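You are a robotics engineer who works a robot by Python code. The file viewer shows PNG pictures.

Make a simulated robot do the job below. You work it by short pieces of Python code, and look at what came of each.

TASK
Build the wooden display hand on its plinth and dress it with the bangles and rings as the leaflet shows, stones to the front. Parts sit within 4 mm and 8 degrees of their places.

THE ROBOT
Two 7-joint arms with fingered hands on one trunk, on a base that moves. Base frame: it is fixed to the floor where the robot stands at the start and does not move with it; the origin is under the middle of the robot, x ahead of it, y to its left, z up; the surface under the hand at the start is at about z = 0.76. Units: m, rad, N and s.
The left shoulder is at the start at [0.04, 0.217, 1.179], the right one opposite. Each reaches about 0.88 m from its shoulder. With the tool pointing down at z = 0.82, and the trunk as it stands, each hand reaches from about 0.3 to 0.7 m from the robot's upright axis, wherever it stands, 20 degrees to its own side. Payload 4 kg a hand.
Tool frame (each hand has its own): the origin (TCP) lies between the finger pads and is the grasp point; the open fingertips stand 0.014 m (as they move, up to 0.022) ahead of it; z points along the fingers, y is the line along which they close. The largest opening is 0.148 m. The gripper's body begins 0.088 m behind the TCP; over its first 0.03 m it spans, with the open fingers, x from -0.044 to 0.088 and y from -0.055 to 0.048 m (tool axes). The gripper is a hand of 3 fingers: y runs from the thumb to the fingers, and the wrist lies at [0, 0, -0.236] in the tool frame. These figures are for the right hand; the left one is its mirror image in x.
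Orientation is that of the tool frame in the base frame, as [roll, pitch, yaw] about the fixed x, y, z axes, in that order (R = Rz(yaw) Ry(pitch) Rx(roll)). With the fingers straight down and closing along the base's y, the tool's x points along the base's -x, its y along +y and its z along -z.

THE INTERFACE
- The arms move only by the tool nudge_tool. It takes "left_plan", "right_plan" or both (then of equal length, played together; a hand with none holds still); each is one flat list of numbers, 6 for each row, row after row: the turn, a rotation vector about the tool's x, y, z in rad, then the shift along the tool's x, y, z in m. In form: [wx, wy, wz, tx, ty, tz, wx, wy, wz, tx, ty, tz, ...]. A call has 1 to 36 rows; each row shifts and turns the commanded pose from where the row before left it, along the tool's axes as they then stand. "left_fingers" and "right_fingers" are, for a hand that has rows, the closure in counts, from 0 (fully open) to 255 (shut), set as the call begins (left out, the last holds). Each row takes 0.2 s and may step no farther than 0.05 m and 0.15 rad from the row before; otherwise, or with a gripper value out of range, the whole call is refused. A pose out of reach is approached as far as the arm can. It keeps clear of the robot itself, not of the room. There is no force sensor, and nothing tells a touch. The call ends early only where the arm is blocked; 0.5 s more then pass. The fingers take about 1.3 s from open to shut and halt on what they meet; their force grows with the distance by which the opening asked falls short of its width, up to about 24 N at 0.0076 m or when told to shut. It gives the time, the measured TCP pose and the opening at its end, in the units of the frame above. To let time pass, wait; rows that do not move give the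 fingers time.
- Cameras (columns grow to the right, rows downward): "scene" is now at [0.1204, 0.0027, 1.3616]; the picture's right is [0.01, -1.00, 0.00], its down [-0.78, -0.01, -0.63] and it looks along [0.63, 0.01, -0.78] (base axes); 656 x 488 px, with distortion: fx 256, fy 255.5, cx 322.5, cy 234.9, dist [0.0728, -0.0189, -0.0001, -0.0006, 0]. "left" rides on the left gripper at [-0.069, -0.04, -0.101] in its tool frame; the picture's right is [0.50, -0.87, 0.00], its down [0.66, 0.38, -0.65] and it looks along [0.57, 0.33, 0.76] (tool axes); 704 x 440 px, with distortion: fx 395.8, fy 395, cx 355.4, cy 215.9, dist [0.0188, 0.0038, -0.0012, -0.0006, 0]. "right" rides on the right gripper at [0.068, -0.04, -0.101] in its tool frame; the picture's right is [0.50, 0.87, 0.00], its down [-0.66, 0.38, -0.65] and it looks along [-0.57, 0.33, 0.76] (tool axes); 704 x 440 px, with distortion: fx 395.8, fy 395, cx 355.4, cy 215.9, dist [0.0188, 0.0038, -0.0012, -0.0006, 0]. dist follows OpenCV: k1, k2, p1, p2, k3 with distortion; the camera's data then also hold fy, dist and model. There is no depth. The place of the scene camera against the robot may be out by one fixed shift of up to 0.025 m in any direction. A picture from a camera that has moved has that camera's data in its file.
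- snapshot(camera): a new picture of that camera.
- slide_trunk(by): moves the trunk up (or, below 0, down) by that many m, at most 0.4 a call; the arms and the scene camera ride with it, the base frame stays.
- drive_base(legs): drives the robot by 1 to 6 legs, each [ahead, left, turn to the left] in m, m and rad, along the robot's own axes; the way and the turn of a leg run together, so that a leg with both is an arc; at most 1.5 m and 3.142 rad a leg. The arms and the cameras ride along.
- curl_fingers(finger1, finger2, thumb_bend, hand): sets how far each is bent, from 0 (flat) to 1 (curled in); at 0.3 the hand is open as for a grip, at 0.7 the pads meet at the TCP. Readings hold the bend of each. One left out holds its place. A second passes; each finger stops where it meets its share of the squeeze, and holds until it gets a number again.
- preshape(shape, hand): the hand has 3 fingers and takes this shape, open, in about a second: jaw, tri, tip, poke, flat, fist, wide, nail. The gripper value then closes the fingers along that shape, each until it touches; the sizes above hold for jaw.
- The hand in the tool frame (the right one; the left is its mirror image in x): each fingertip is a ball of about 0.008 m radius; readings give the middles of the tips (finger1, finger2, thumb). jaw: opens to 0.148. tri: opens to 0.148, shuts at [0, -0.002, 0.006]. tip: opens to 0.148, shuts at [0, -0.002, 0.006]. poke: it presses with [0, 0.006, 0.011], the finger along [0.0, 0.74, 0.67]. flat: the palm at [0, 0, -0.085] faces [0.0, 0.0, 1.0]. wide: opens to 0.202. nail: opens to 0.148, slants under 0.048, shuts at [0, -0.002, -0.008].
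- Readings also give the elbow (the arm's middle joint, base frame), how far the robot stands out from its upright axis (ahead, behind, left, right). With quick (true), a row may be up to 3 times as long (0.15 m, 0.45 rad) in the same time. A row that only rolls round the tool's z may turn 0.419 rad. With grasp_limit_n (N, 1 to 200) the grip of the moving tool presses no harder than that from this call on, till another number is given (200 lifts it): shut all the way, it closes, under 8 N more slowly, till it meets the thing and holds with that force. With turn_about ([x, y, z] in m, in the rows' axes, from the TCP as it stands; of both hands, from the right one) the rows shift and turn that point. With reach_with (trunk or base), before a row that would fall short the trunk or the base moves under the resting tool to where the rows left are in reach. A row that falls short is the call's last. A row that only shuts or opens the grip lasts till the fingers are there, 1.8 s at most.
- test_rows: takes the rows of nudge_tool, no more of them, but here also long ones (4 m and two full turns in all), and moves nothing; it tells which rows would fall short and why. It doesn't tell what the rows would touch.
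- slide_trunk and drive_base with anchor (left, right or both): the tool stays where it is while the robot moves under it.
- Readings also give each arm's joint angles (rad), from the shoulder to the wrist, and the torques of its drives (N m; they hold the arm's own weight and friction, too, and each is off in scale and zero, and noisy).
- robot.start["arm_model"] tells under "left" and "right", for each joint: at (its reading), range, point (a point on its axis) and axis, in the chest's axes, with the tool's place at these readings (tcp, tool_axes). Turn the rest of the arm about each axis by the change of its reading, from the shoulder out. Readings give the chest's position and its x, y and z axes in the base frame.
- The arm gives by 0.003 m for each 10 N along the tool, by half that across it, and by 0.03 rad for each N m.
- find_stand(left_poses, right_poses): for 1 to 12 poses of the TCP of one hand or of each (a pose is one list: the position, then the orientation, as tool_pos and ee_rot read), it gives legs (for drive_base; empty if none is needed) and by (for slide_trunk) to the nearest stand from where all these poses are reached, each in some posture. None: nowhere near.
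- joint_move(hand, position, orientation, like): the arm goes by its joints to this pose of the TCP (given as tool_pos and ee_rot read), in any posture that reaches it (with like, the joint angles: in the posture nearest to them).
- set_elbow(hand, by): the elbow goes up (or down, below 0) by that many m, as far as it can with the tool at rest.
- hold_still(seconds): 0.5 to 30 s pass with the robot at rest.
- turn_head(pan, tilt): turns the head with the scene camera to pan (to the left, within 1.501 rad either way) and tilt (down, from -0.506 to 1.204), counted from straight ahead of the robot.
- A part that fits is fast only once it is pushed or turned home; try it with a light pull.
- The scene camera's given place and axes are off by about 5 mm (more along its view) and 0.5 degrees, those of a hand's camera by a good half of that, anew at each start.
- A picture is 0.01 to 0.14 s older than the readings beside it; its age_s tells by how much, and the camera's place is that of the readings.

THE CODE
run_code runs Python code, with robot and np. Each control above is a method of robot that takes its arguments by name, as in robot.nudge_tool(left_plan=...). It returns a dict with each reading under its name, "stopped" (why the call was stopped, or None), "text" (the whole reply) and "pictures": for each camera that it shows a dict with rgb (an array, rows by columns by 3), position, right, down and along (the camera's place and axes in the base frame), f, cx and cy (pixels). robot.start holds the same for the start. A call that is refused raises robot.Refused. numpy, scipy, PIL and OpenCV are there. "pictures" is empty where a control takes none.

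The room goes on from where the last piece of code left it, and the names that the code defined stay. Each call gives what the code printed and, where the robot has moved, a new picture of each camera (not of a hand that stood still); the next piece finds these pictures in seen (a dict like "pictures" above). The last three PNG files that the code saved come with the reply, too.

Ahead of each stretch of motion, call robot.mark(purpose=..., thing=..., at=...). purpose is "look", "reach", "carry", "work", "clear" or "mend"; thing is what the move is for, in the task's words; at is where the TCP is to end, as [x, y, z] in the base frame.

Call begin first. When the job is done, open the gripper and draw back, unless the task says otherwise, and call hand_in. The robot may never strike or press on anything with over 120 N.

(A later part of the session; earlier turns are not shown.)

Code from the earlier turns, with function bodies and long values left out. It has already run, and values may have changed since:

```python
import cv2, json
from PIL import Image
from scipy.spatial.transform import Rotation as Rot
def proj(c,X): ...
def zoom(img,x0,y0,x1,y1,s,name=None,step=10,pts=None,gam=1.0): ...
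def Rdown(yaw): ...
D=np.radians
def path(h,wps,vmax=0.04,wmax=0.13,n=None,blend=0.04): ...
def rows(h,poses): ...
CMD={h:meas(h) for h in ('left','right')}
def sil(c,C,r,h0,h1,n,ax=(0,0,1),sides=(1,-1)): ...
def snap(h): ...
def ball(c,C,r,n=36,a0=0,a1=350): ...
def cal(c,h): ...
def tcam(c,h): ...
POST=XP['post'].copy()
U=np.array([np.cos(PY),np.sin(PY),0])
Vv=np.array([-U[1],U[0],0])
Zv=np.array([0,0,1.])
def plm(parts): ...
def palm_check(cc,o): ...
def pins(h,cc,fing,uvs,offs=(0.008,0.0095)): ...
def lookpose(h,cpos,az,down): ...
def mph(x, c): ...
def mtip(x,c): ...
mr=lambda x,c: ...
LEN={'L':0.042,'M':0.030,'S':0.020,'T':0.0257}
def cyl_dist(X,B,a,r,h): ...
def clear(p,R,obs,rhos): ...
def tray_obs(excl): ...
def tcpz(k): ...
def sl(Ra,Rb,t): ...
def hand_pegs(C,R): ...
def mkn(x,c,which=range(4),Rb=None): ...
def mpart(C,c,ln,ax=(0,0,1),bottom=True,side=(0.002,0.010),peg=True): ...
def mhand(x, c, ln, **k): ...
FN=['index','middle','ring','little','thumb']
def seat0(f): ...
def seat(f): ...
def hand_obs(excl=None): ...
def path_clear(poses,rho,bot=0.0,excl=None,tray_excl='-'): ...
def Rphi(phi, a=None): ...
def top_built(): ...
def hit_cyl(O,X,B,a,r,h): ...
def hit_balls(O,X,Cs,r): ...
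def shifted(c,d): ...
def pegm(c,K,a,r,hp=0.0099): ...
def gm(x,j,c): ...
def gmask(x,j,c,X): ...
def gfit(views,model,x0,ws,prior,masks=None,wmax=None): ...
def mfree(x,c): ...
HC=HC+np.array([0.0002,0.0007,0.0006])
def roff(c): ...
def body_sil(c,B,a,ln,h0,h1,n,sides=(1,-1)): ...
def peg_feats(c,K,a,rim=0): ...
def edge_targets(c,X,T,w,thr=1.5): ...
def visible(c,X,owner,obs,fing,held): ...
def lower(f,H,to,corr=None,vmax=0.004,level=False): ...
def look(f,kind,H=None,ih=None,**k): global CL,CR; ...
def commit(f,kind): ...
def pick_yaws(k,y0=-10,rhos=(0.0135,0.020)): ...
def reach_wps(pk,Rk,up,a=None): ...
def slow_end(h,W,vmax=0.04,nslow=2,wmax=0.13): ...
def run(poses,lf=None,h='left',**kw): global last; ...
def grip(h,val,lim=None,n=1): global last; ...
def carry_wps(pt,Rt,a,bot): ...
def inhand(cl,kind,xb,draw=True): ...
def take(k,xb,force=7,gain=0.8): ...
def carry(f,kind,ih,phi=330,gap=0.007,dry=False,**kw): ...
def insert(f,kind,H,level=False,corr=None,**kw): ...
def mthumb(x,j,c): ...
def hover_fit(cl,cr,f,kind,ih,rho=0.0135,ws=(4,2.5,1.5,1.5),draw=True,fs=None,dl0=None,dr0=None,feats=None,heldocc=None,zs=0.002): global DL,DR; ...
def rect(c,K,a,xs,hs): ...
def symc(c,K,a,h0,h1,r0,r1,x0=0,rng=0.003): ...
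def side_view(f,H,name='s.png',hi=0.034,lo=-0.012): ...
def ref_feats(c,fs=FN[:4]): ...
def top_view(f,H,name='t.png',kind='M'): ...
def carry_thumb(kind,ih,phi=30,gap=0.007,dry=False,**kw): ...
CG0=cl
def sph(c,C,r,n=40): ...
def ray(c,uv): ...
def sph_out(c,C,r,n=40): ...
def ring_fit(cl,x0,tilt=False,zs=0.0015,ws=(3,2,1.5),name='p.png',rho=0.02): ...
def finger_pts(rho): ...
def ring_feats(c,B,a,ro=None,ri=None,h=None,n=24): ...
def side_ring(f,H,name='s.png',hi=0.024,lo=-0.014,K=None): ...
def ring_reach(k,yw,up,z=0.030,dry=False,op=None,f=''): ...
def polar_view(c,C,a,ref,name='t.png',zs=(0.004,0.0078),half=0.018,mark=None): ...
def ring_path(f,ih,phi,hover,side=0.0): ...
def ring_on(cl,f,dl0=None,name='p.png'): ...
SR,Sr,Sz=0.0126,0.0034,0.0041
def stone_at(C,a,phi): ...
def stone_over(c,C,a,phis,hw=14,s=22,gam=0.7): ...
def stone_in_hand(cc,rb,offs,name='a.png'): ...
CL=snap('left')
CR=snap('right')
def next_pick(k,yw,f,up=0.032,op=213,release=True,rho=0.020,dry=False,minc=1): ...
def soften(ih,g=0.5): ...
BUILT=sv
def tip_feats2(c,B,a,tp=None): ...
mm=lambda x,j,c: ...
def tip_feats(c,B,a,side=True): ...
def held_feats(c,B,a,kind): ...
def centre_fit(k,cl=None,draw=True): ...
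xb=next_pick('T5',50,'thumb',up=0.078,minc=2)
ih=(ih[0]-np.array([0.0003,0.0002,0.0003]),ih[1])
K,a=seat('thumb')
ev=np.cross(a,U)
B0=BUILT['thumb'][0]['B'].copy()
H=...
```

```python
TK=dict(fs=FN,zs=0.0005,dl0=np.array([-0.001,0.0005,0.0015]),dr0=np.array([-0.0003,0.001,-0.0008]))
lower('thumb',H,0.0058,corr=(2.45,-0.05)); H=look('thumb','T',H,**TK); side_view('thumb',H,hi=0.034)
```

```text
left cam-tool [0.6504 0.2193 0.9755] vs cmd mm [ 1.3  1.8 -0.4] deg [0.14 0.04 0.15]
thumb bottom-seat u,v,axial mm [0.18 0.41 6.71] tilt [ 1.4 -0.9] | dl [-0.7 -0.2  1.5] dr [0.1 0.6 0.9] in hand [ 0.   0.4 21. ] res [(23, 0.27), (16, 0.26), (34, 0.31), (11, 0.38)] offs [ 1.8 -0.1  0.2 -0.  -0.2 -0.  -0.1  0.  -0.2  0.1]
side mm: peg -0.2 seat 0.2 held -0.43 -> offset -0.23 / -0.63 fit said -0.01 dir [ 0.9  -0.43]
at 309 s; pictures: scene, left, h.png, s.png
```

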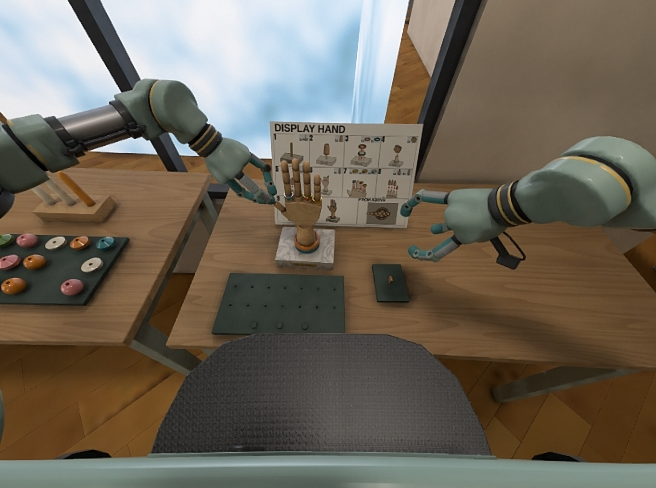

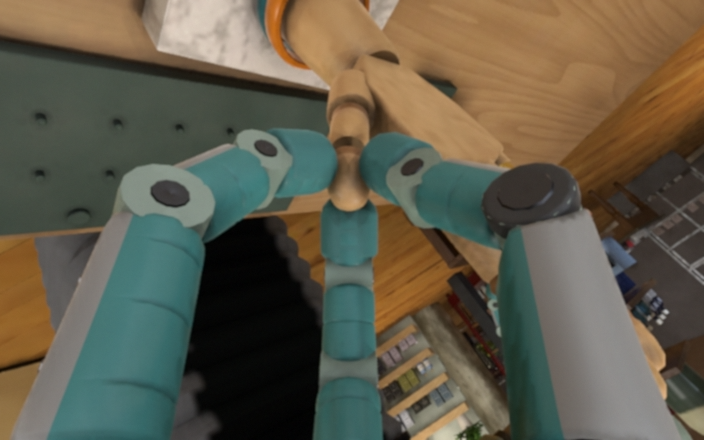

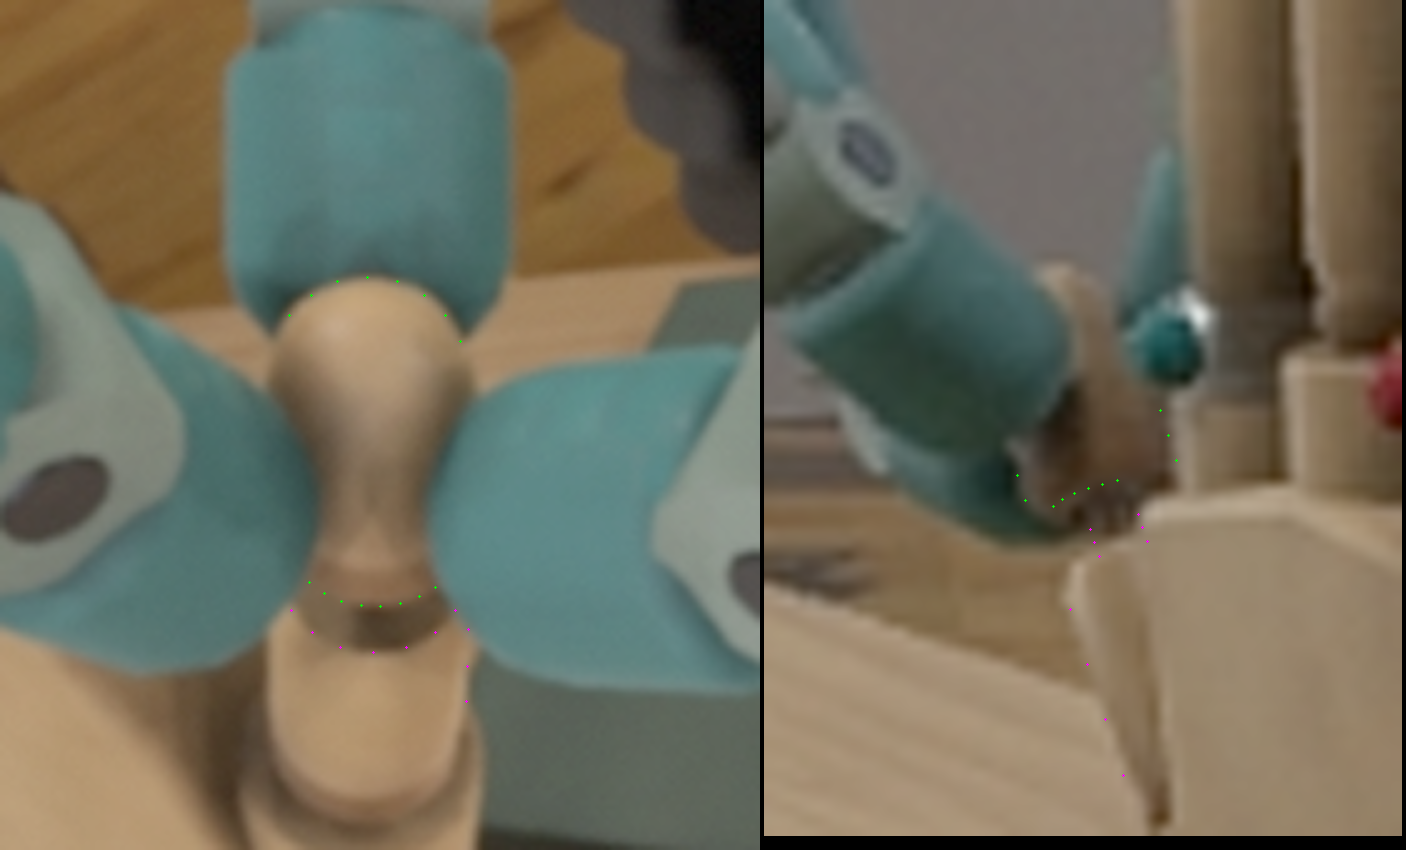

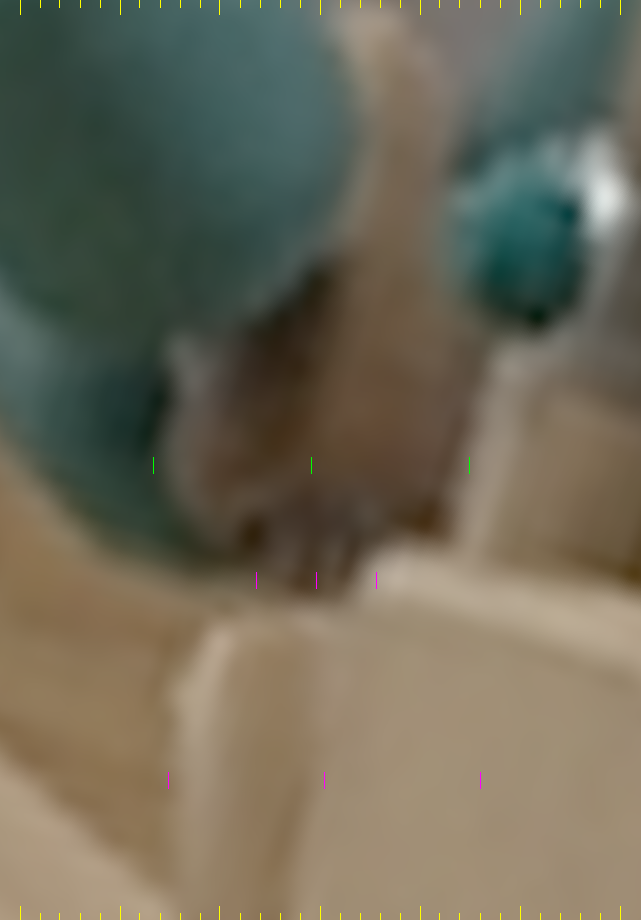

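```python
lower('thumb',H,-0.0004,corr=(0.0,0.2)); H=look('thumb','T',H,**TK); side_view('thumb',H,hi=0.034)
```

```text
left cam-tool [0.6504 0.2147 0.9708] vs cmd mm [2.1 1.4 0.7] deg [0.09 0.05 0.1 ]
thumb bottom-seat u,v,axial mm [1.06 1.43 0.37] tilt [-1.2 -1.8] | dl [-0.8  1.3  0.6] dr [ 0.9  1.4 -0.5] in hand [-0.6 -0.1 21. ] res [(19, 0.32), (17, 0.26), (28, 0.39), (7, 0.06)] offs [-0.4  0.1  0.2 -0.1 -0.2 -0.1  0.1 -0.1  0.1  0. ]
side mm: peg -3.0 seat 0.15 held 0.5 -> offset 3.5 / 0.35 fit said 0.35 dir [ 0.9  -0.43]
at 310 s; pictures: scene, left, h.png, s.png
```

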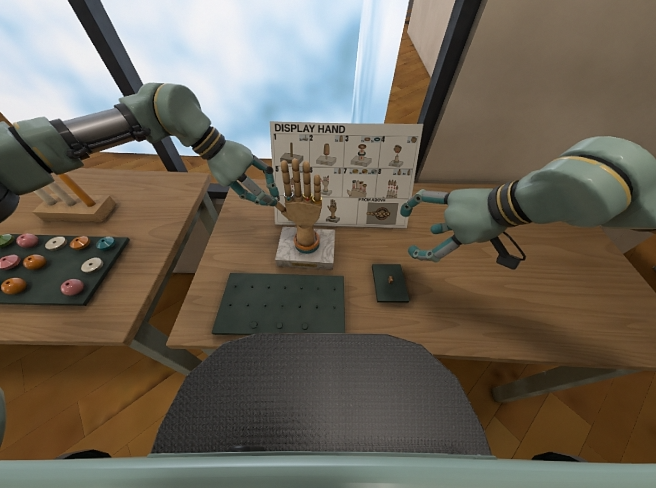

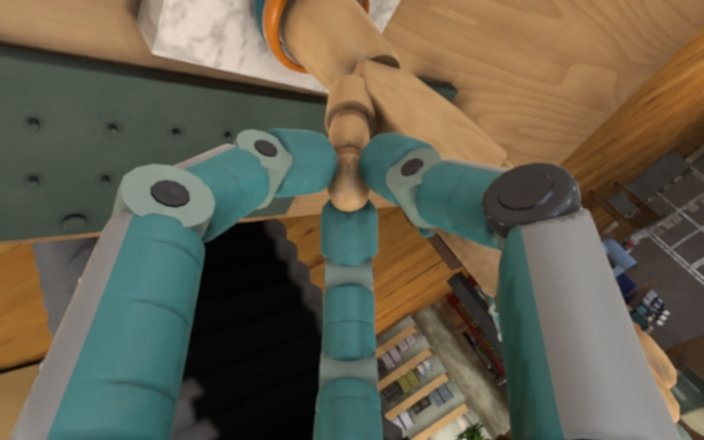

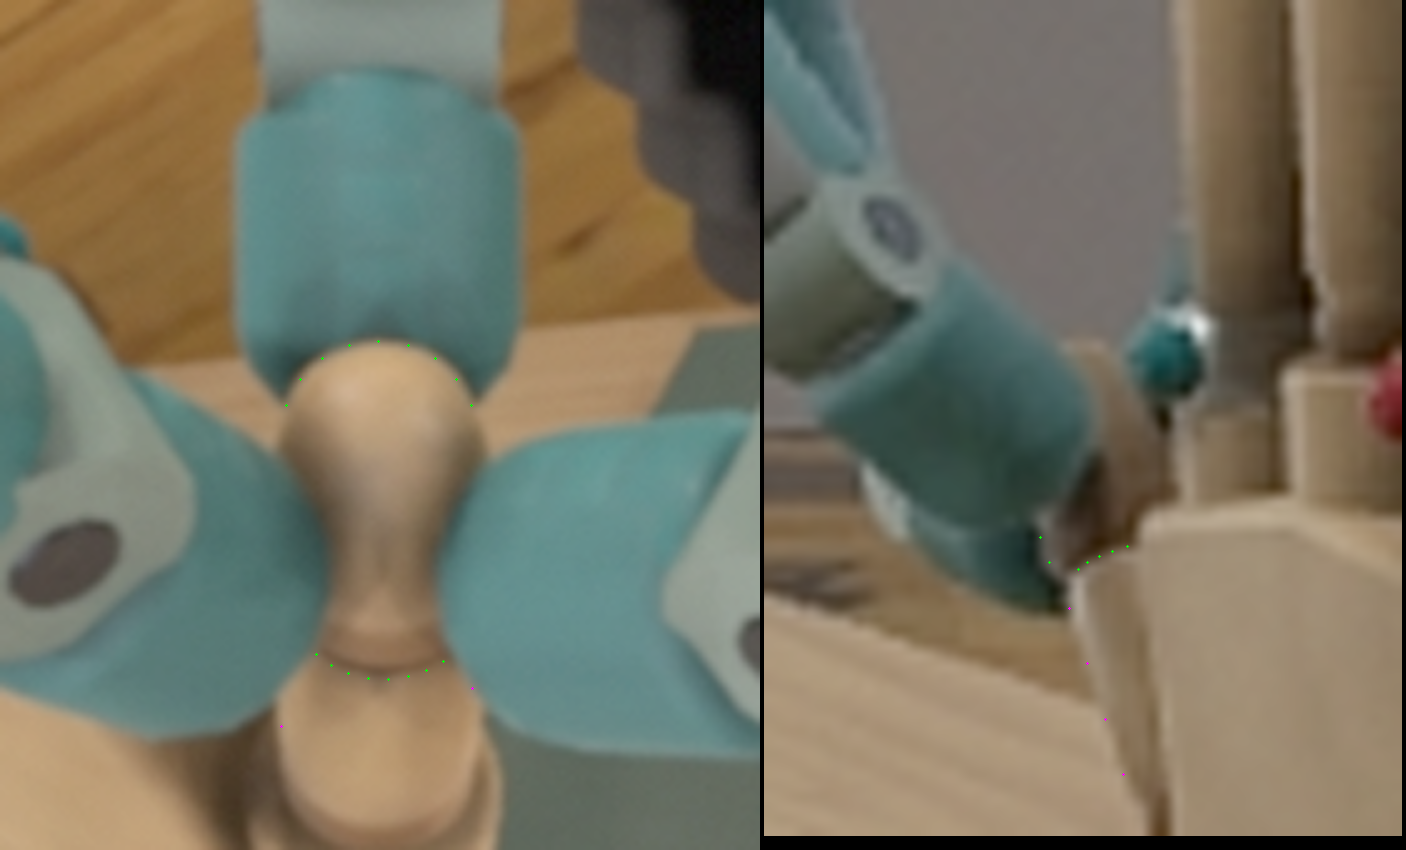

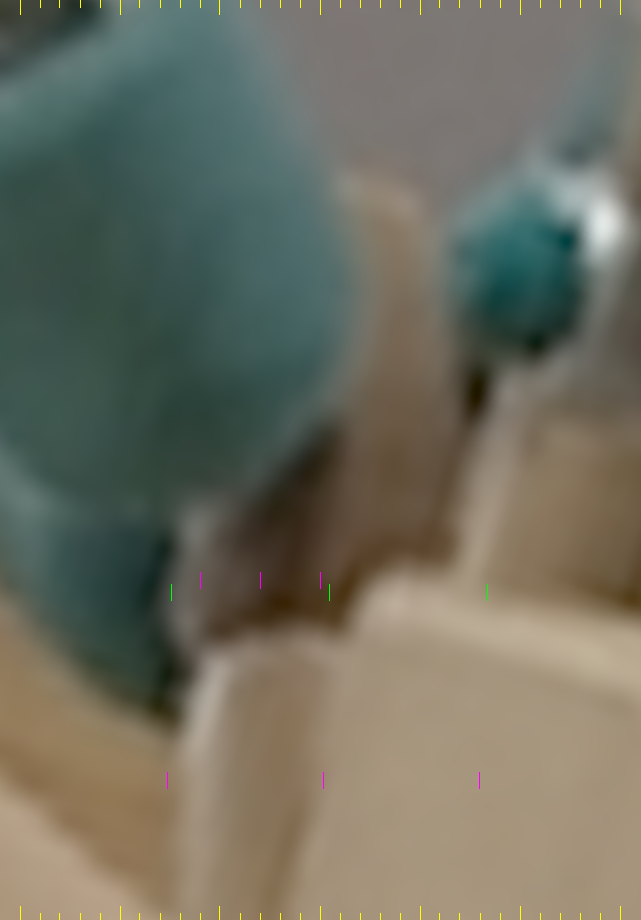

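```python
commit('thumb','T')
pf=np.array([0.448,0.1995,1.035]); Rf=Rdown(D(171)); tc=tcam(CG0,'left')
pts=[seat0('index')[0],seat0('ring')[0],seat0('little')[0],seat('thumb')[0],seat('middle')[0],seat('little')[0],np.r_[POST[:2],0.80]]
uv=proj(tc,(np.array(pts)-pf)@Rf); print(np.round(uv))
zoom(CG0['rgb'],0,0,704,440,1.2,'a.png',pts=[(uv,(255,0,255))],step=1000)
p0,R0_=CMD['left']; a=-R0_[:,2]; v0=p0+a*0.042; v1=v0-0.075*U+0.005*Vv+[0,0,0.012]
Pp=path('left',[(v0,R0_,0.010),(v1,sl(R0_,Rf,0.3),0.04),(pf,Rf)],wmax=0.14)
for i,(p_,R_) in enumerate(Pp): print(i,np.round(p_,3),[round(float(clear(p_,R_,hand_obs(),(r_,))[0])*1e3) for r_ in (0.02,0.05,0.082)])
print(path_clear([CMD['left']]+Pp,0.02)); print(robot.test_rows(left_plan=rows('left',Pp))['text'])
```

```text
[[488. 333.]
 [431. 350.]
 [403. 346.]
 [559. 310.]
 [499. 512.]
 [415. 453.]
 [417. 199.]]
0 [0.649 0.221 0.981] [8, 31, 54]
1 [0.65  0.235 1.001] [20, 41, 58]
2 [0.636 0.241 1.007] [23, 38, 55]
3 [0.621 0.245 1.01 ] [26, 33, 54]
4 [0.607 0.248 1.012] [33, 32, 48]
5 [0.594 0.25  1.014] [41, 35, 44]
6 [0.581 0.25  1.016] [50, 40, 44]
7 [0.568 0.248 1.018] [61, 47, 47]
8 [0.555 0.245 1.02 ] [72, 56, 51]
9 [0.542 0.24  1.022] [83, 66, 59]
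10 [0.53  0.235 1.023] [94, 78, 69]
11 [0.519 0.23  1.025] [106, 90, 82]
12 [0.507 0.225 1.027] [112, 104, 91]
13 [0.496 0.22  1.028] [116, 108, 92]
14 [0.484 0.215 1.03 ] [119, 112, 93]
15 [0.472 0.21  1.032] [123, 116, 96]
16 [0.461 0.205 1.033] [128, 119, 99]
17 [0.452 0.201 1.034] [132, 122, 102]
18 [0.448 0.2   1.035] [134, 124, 104]
[(6, 'thumb'), (92, 'thumb'), (1000, ''), (204, 'observer')]
every row is in reach
left fingertips at the last pose, as now bent (base frame): [[0.437, 0.194, 1.031], [0.46, 0.19, 1.031], [0.452, 0.212, 1.031]]
at 310 s; pictures: scene, a.png
```

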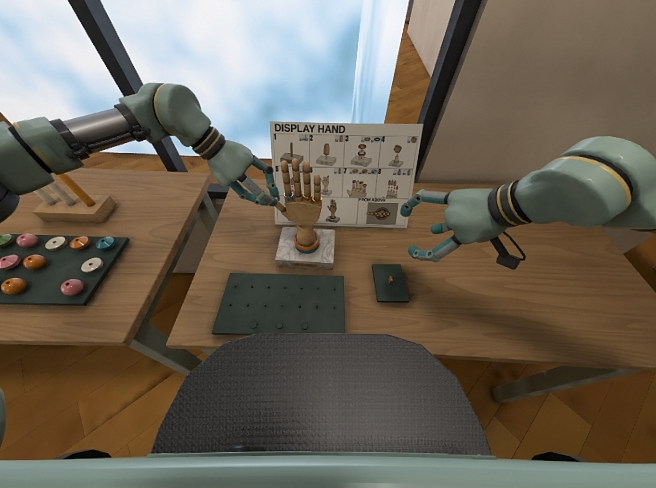

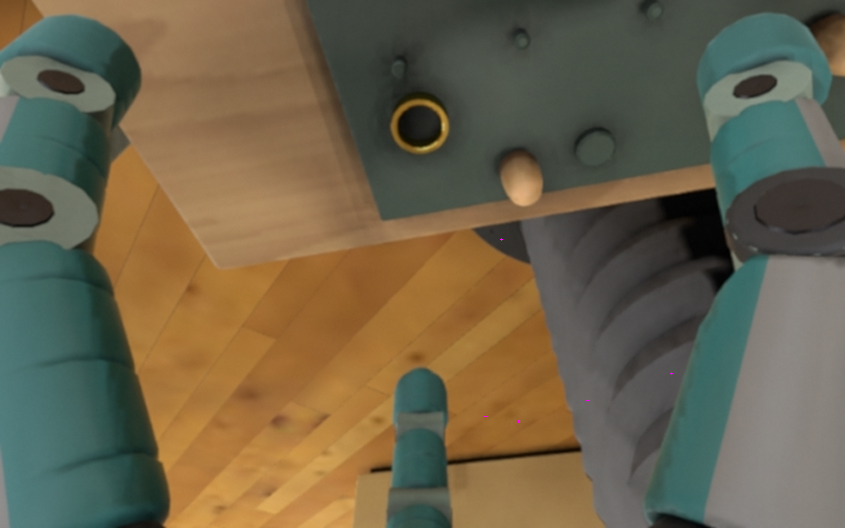

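```python
pf=np.array([0.440,0.195,1.06]); hd=D(175-30+180); ax=np.array([np.sin(hd),-np.cos(hd),0]); Rf=Rot.from_rotvec(ax*D(20)).as_matrix()@Rdown(D(175))
print(Rf[:,2]); uv=proj(tc,(np.array(pts+[seat('middle')[0]])-pf)@Rf); print(np.round(uv).tolist())
v0=p0+a*0.042; v1=v0-0.075*U+0.005*Vv+[0,0,0.02]
Pp=[(p0,R0_)]+path('left',[(v0,R0_,0.010),(v1,sl(R0_,Rf,0.3),0.04),(pf,Rf)],wmax=0.14)
cs_=[min(float(clear(p_,R_,hand_obs(),(r_,))[0]) for r_ in ((0.02,0.03,0.04,0.05,0.065,0.082) if i<8 else (0.082,))) for i,(p_,R_) in enumerate(Pp)]; print(np.round(np.array(cs_)*1e3))
cl_=path_clear(Pp,0.02); t=robot.test_rows(left_plan=rows('left',Pp))['text']; print(cl_,t)
if 'every row' in t and min(cs_)>0.003 and uv[:,1].max()<430:
    robot.mark(purpose='clear',thing='finished display hand',at=pf.tolist())
    r=run(Pp,lf=0); print(r['left_width'],r['left_tool_pos']); CF=snap('left'); CFr=snap('right')
```

```text
[ 0.2802 -0.1962 -0.9397]
[[466.0, 226.0], [415.0, 238.0], [390.0, 232.0], [529.0, 212.0], [455.0, 358.0], [395.0, 316.0], [412.0, 87.0], [455.0, 358.0]]
[  6.   7.  20.  24.  29.  36.  42.  48.  56.  61.  68.  78.  90.  96.  97.  99. 102. 106. 110. 112.]
[(6, 'thumb'), (92, 'thumb'), (1000, ''), (218, 'observer')] every row is in reach
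left fingertips at the last pose, as now bent (base frame): [[0.431, 0.187, 1.054], [0.453, 0.186, 1.061], [0.445, 0.206, 1.054]]
0.1473 [0.4417, 0.1944, 1.0618]
at 317 s; pictures: scene, left
```

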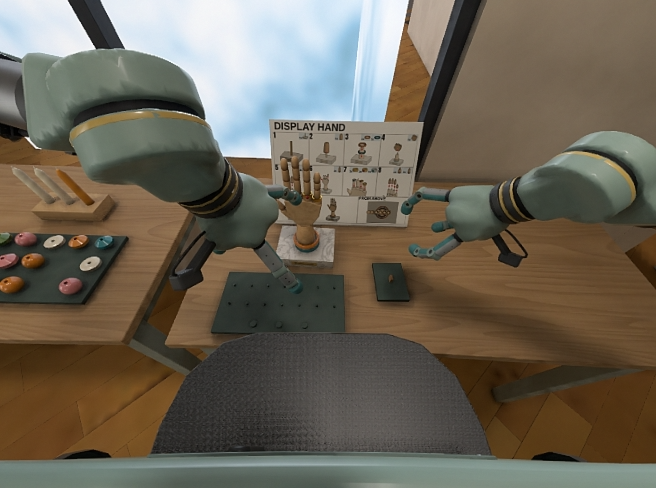

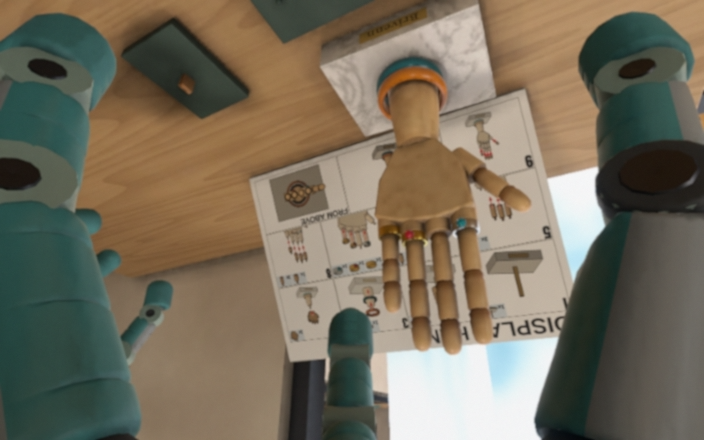

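```python
BUILT['thumb'][0]['B']=B0; BUILT['thumb'][1]['B']=B0+BUILT['thumb'][0]['a']*LEN['M']
c0=cal(CF,'left'); c0['cam']='left'; c1=cal(CFr,'right'); c1['cam']='right'
im=zoom(CF['rgb'],355,40,545,365,4.2,None,gam=0.75,step=1000)[::-1,::-1]; Image.fromarray(np.ascontiguousarray(im)).save('a.png')
# rectified front view in the plane of the fingers
def front(c,xs,zs,u=0.0):
    X=HC+u*U-xs[None,:,None]*Vv+zs[:,None,None]*Zv; uv=proj(c,X.reshape(-1,3)).reshape(len(zs),len(xs),2).astype(np.float32)
    im=cv2.remap(c['rgb'].astype(np.float32),uv[...,0],uv[...,1],cv2.INTER_CUBIC); return np.ascontiguousarray((255*np.clip(im/255*1.25,0,1)**0.8).astype(np.uint8))
xs=np.arange(-0.052,0.052,0.00007); zs=np.arange(0.018,-0.028,-0.00007); im=front(c0,xs,zs)
Image.fromarray(im).save('b.png')
ims=[]
for f in ('index','ring'):
    K,a=seat0(f); ctr=proj(c0,K+a*0.004)
    ims.append(zoom(CF['rgb'],ctr[0]-22,ctr[1]-20,ctr[0]+22,ctr[1]+20,18,None,gam=0.7,step=1000,pts=[(proj(c0,sph_out(c0,stone_at(K,a,180),Sr)),(255,255,0)),(proj(c0,ring_feats(c0,K,a,n=47)[0][:47]),(255,0,255))])[::-1,::-1])
Image.fromarray(np.hstack(ims)).save('c.png')
```

```text
at 317 s; pictures: a.png, b.png, c.png
```

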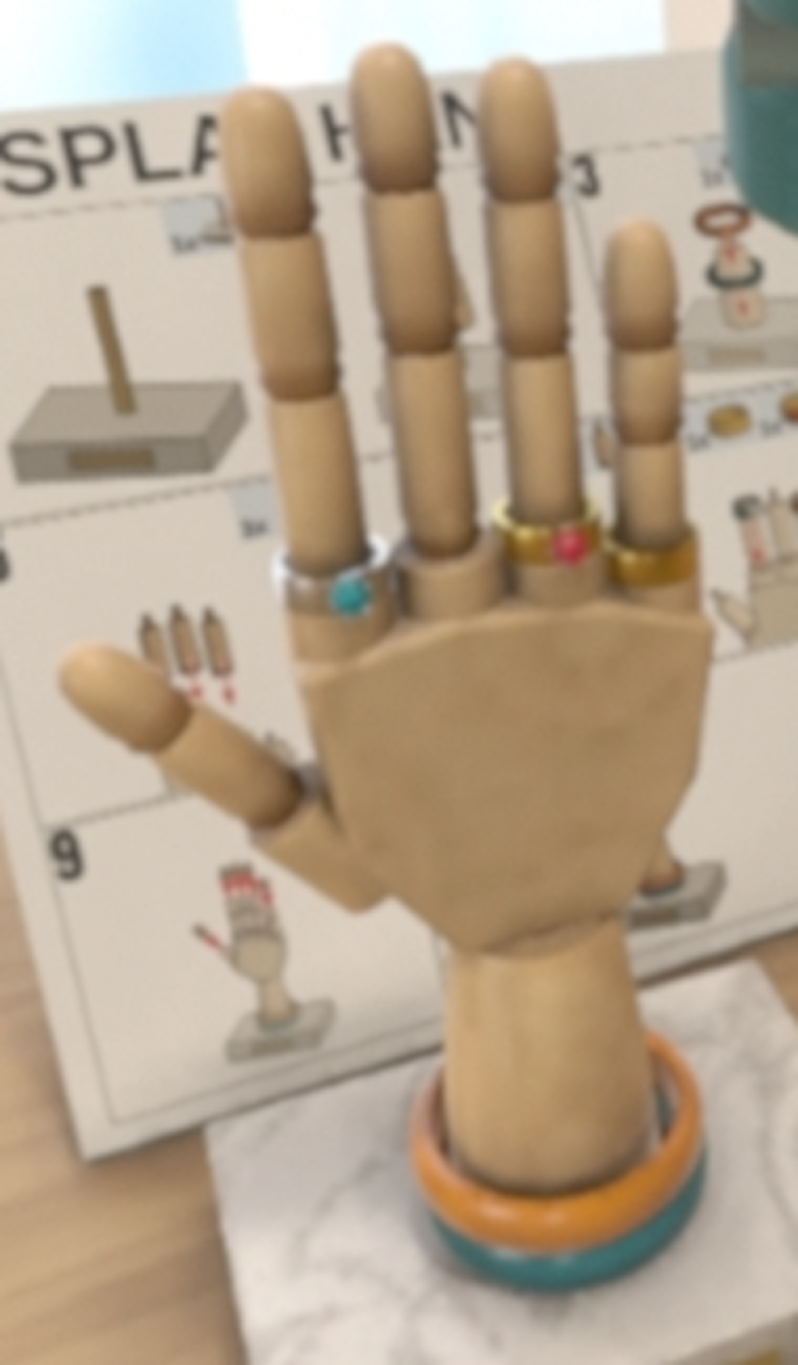

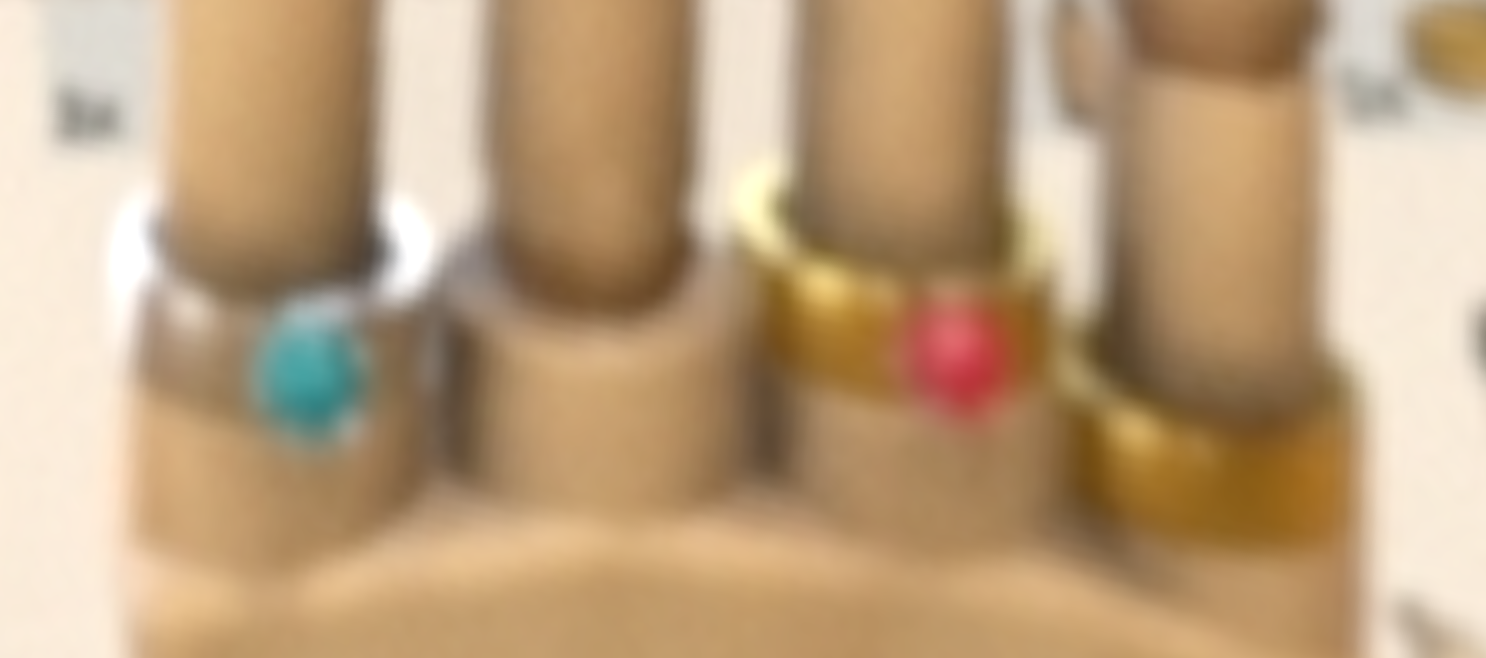

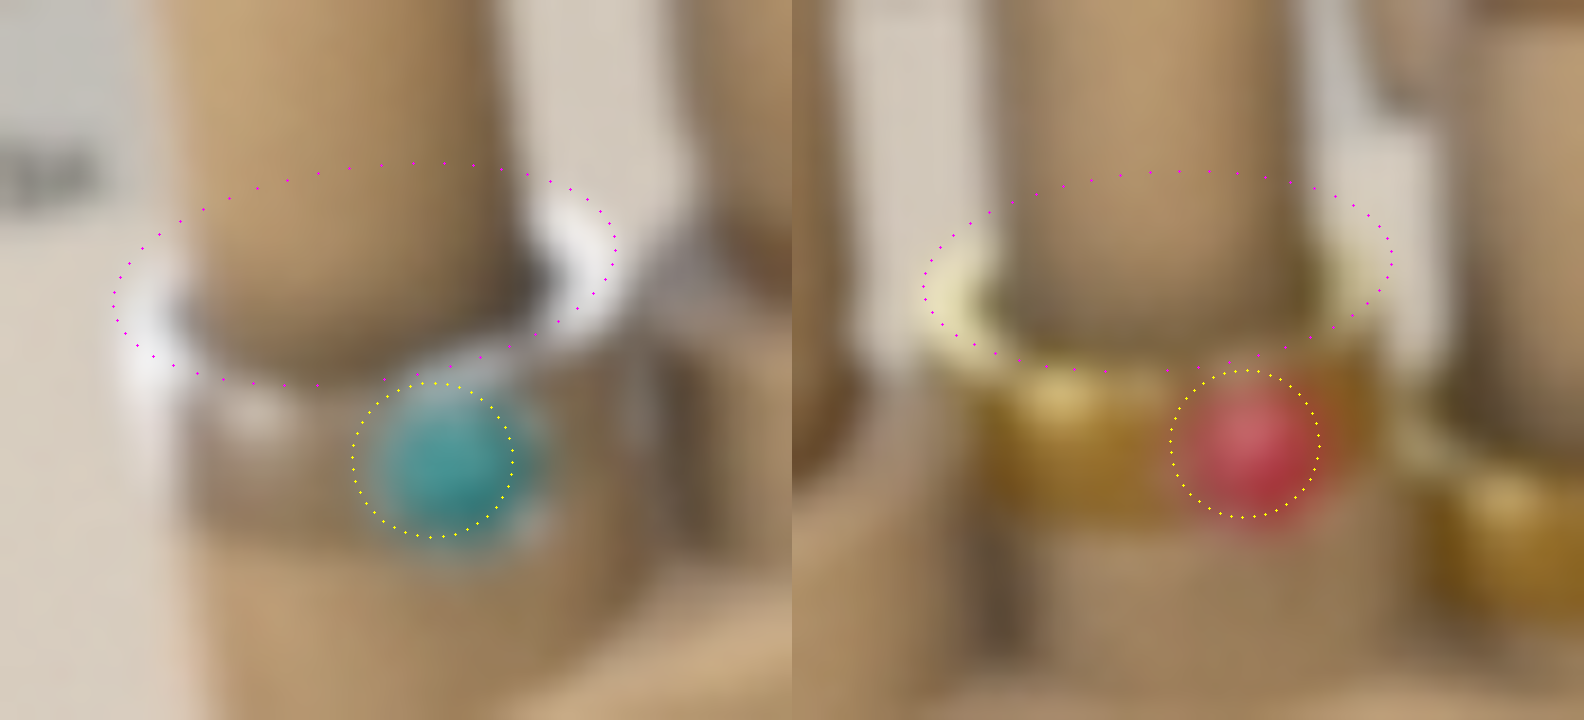

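```python
def rel_post(X): d=X-np.r_[POST[:2],HC[2]]; return np.round(np.array([d@U,d@Vv,d[2]])*1e3,1)
cL=shifted(c0,np.zeros(3)); cR=shifted(c1,np.array([-0.0003,0.001,0.0]))
print('model knuckle centre rel post',rel_post(HC))
PT=[[],[]]
for f in FN:
    K,a=seat0(f); Bt=BUILT[f][-1]['B']; C0=Bt+a*(LEN['T']-0.0065)
    def mm(x,j,c):
        X,T=ball(c,x,0.0065,36,0,350); X0,_=ball(c,C0,0.0065,36,0,350); idx=np.sort(np.argsort(-((X0-C0)@a))[:17]); return X[idx],T[idx]
    obs=[o for o in hand_obs() if o[0].split()[0]!=f]
    x,e,tg=gfit([cL,dict(cR,obs=False)],mm,C0,(4,2.5,1.5),lambda y:(y-C0)/0.01,masks=lambda x,j,c,X:visible(c,X,'held',obs,np.array([[0,0,0.]]),None))
    print(f,'dome',rel_post(x),'model',rel_post(C0),e,[int(t_[2].sum()) for t_ in tg])
    for j,c in enumerate((cL,cR)): PT[j].append(mm(x,j,c)[0][tg[j][2]])
ims=[]
for j,(c,box,s) in enumerate(((cL,(365,60,545,365),3.6),(cR,(385,60,530,365),3.6))):
    # upright model of the whole hand over the post
    M=[]
    for f,v in zip(FN[:4],(0.033,0.011,-0.011,-0.033)):
        K=np.r_[POST[:2],seat0(f)[0][2]]+v*Vv; M.append(sil(c,K,0.0078,0.012,sum(LEN[b['kind']] for b in BUILT[f])-0.012,8)[0])
    ims.append(zoom(c['rgb'],*box,s,None,gam=0.75,step=1000,pts=[(proj(c,np.vstack(PT[j])),(0,255,0)),(proj(c,np.vstack(M)),(255,0,255))])[::-1,::-1])
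Image.fromarray(np.hstack(ims)).save('a.png')
```

```text
model knuckle centre rel post [-0.4 -0.3  0. ]
index dome [-3.7 33.3 84. ] model [-1.2 33.1 86.1] [0.27, 0.4] [17, 11]
middle dome [-2.2 10.7 88.7] model [-1.1 11.1 91.1] [0.14, 0.51] [17, 13]
ring dome [ -1.9 -11.5  84.9] model [ -0.9 -10.9  87.2] [0.36, 0.82] [17, 15]
little dome [ -1.3 -33.3  53.2] model [ -0.6 -33.   55.4] [0.55, 0.96] [17, 17]
thumb dome [ -3.9  78.2 -13.1] model [ -0.7  77.6 -11.1] [0.23, 0.57] [17, 17]
at 317 s; pictures: a.png
```

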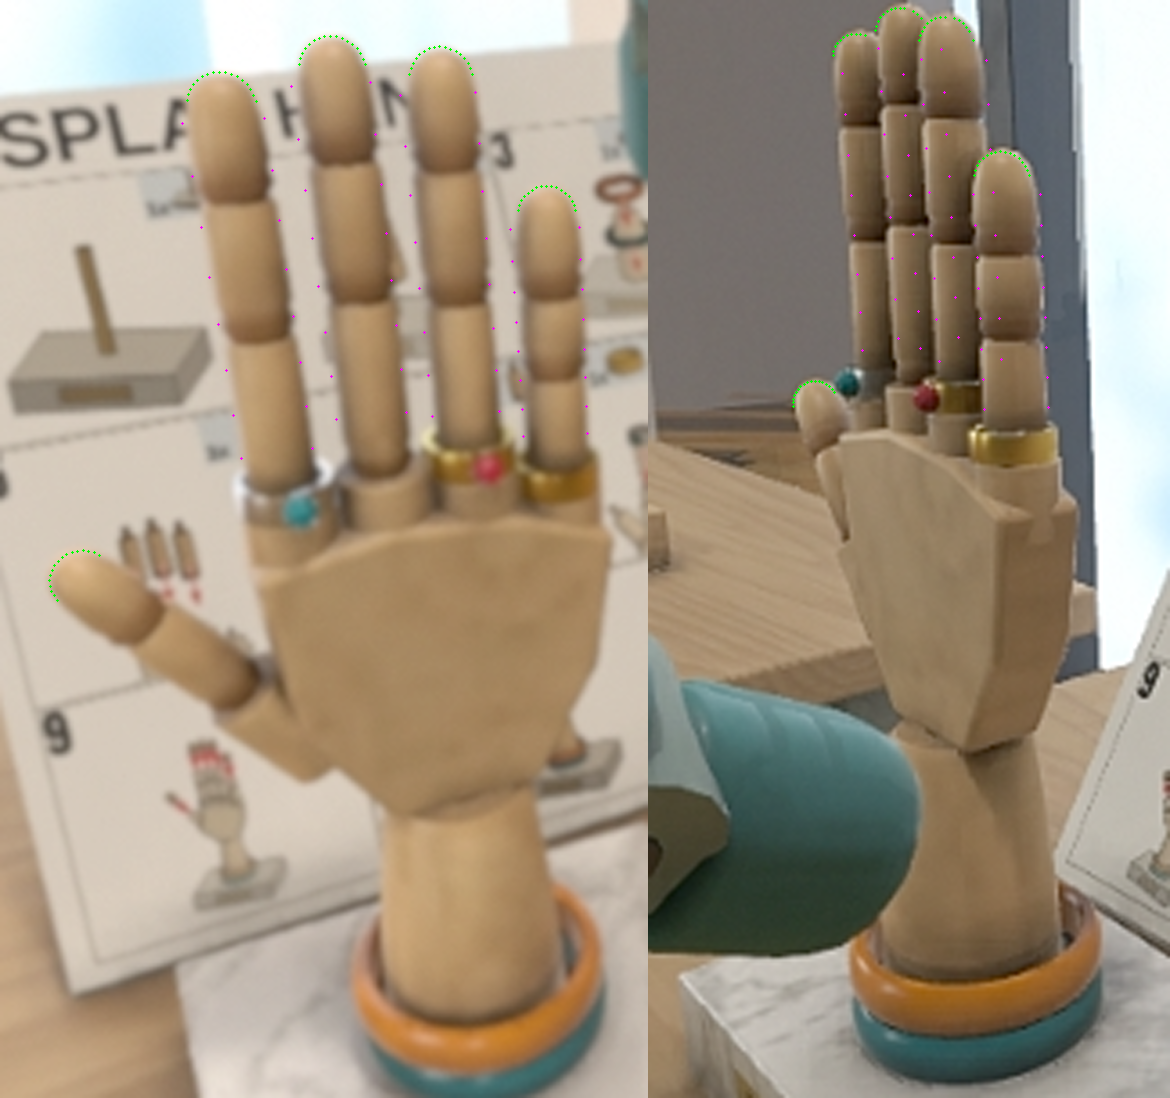

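```python
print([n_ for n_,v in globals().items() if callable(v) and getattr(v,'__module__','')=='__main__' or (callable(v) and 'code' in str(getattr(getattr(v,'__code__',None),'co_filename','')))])
K=np.r_[POST[:2],HC[2]]; xs=np.arange(-0.06,0.05,0.0001); hs=np.arange(0.105,-0.235,-0.0001)
im,e=rect(cR,K,Zv,xs,hs); im=np.ascontiguousarray((255*np.clip(im/255*1.2,0,1)**0.7).astype(np.uint8)); print(e@U,e@Vv)
def vline(x,z0,z1,col): X=int((x-xs[0])/0.0001); [cv2.circle(im,(X,int((hs[0]-z)/0.0001)),1,col,-1) for z in np.arange(z0,z1,0.001)]
vline(0,-0.23,-0.08,(255,0,255))
for x in range(-60,50,1):
    X=int((x*1e-3-xs[0])/0.0001)
    for Y in (2050,2650): cv2.line(im,(X,Y),(X,Y+(16 if x%10==0 else 10 if x%5==0 else 5)),(255,255,0),1)
Image.fromarray(im[1850:3400]).save('a.png')
```

```text
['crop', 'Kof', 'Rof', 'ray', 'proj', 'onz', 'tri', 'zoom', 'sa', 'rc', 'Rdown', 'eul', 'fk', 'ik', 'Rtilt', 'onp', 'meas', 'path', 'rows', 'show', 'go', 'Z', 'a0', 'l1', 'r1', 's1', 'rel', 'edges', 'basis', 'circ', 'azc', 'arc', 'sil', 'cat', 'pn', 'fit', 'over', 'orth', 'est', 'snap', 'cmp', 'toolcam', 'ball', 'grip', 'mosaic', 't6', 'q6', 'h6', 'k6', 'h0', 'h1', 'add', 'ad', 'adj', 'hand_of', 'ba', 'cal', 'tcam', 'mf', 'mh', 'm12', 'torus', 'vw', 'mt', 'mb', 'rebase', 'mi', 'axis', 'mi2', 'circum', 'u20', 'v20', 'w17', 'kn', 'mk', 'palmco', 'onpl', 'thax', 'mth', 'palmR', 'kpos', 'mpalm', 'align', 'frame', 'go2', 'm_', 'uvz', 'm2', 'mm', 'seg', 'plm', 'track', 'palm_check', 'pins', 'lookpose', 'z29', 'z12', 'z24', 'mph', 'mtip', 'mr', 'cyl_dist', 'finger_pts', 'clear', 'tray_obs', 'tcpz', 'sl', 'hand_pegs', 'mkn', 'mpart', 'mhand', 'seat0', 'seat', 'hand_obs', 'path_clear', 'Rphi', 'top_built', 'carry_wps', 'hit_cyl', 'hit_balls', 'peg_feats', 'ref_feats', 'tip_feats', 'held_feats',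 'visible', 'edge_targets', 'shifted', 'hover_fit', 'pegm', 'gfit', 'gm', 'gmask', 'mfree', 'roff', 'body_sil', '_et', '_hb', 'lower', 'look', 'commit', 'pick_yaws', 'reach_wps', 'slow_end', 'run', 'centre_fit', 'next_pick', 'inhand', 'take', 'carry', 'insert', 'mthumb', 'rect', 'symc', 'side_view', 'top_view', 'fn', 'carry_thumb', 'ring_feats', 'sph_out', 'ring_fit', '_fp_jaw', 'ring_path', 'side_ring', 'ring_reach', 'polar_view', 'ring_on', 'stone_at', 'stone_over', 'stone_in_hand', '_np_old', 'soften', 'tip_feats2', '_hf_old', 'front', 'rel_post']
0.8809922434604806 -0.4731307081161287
at 317 s; pictures: a.png
```

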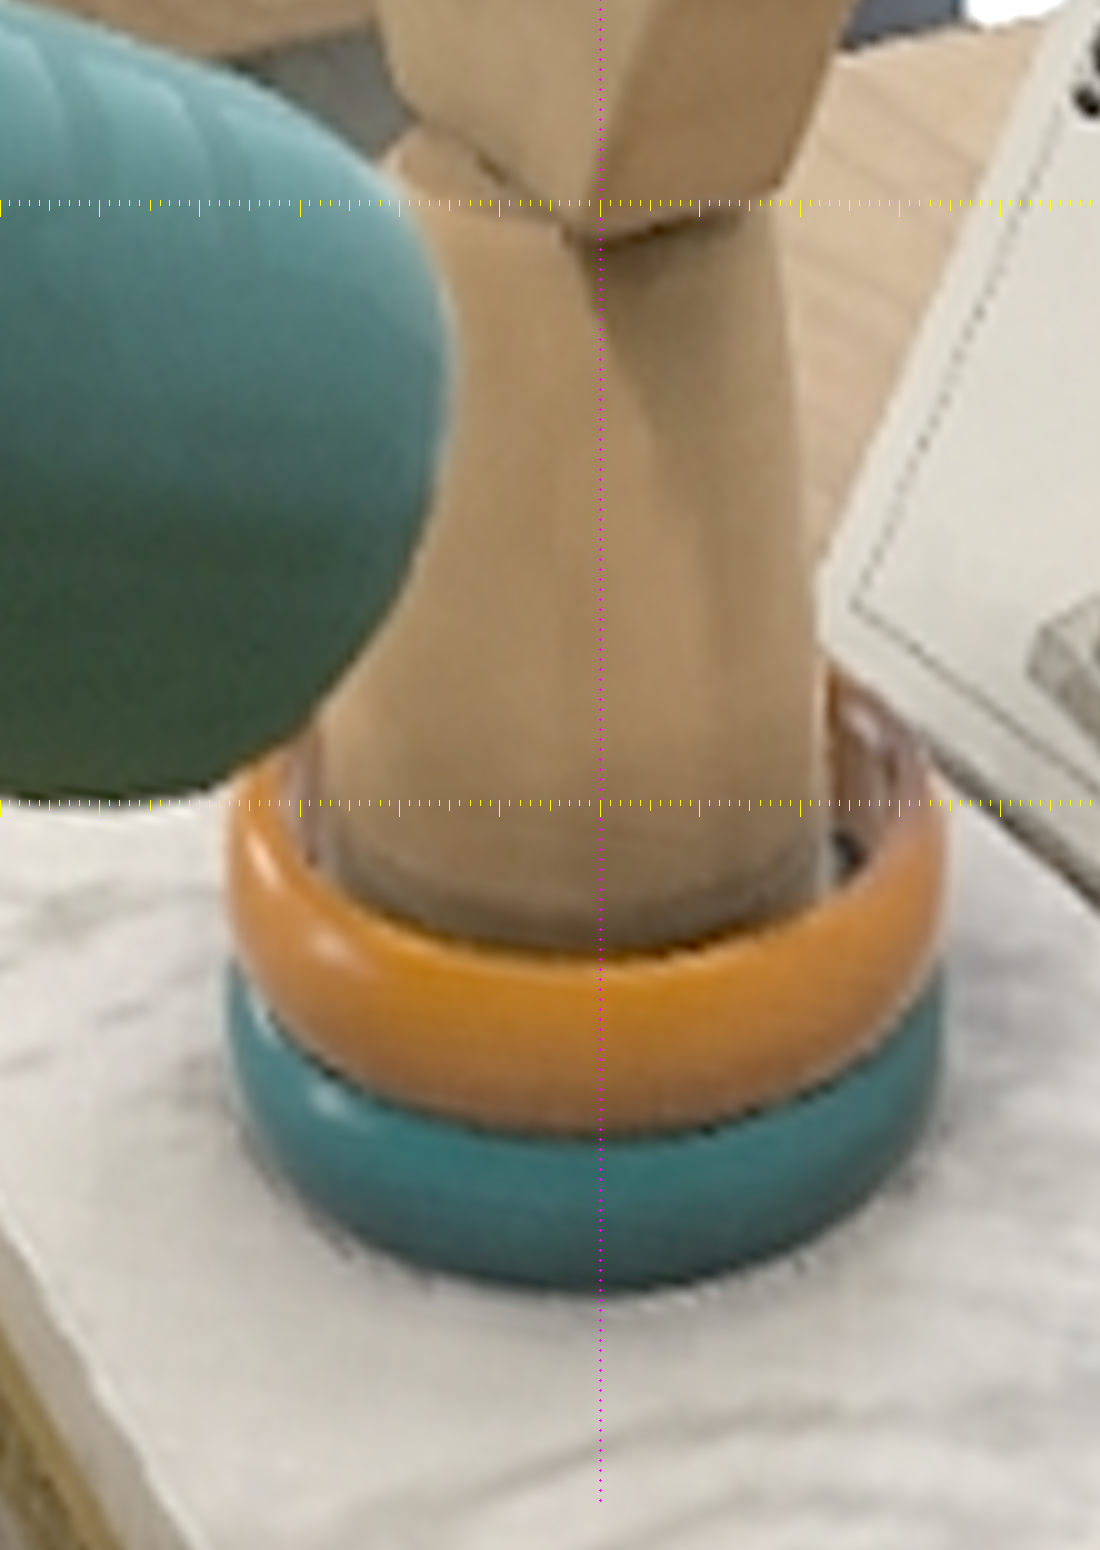

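Request:
hand_in()

```text
Handed in.
```

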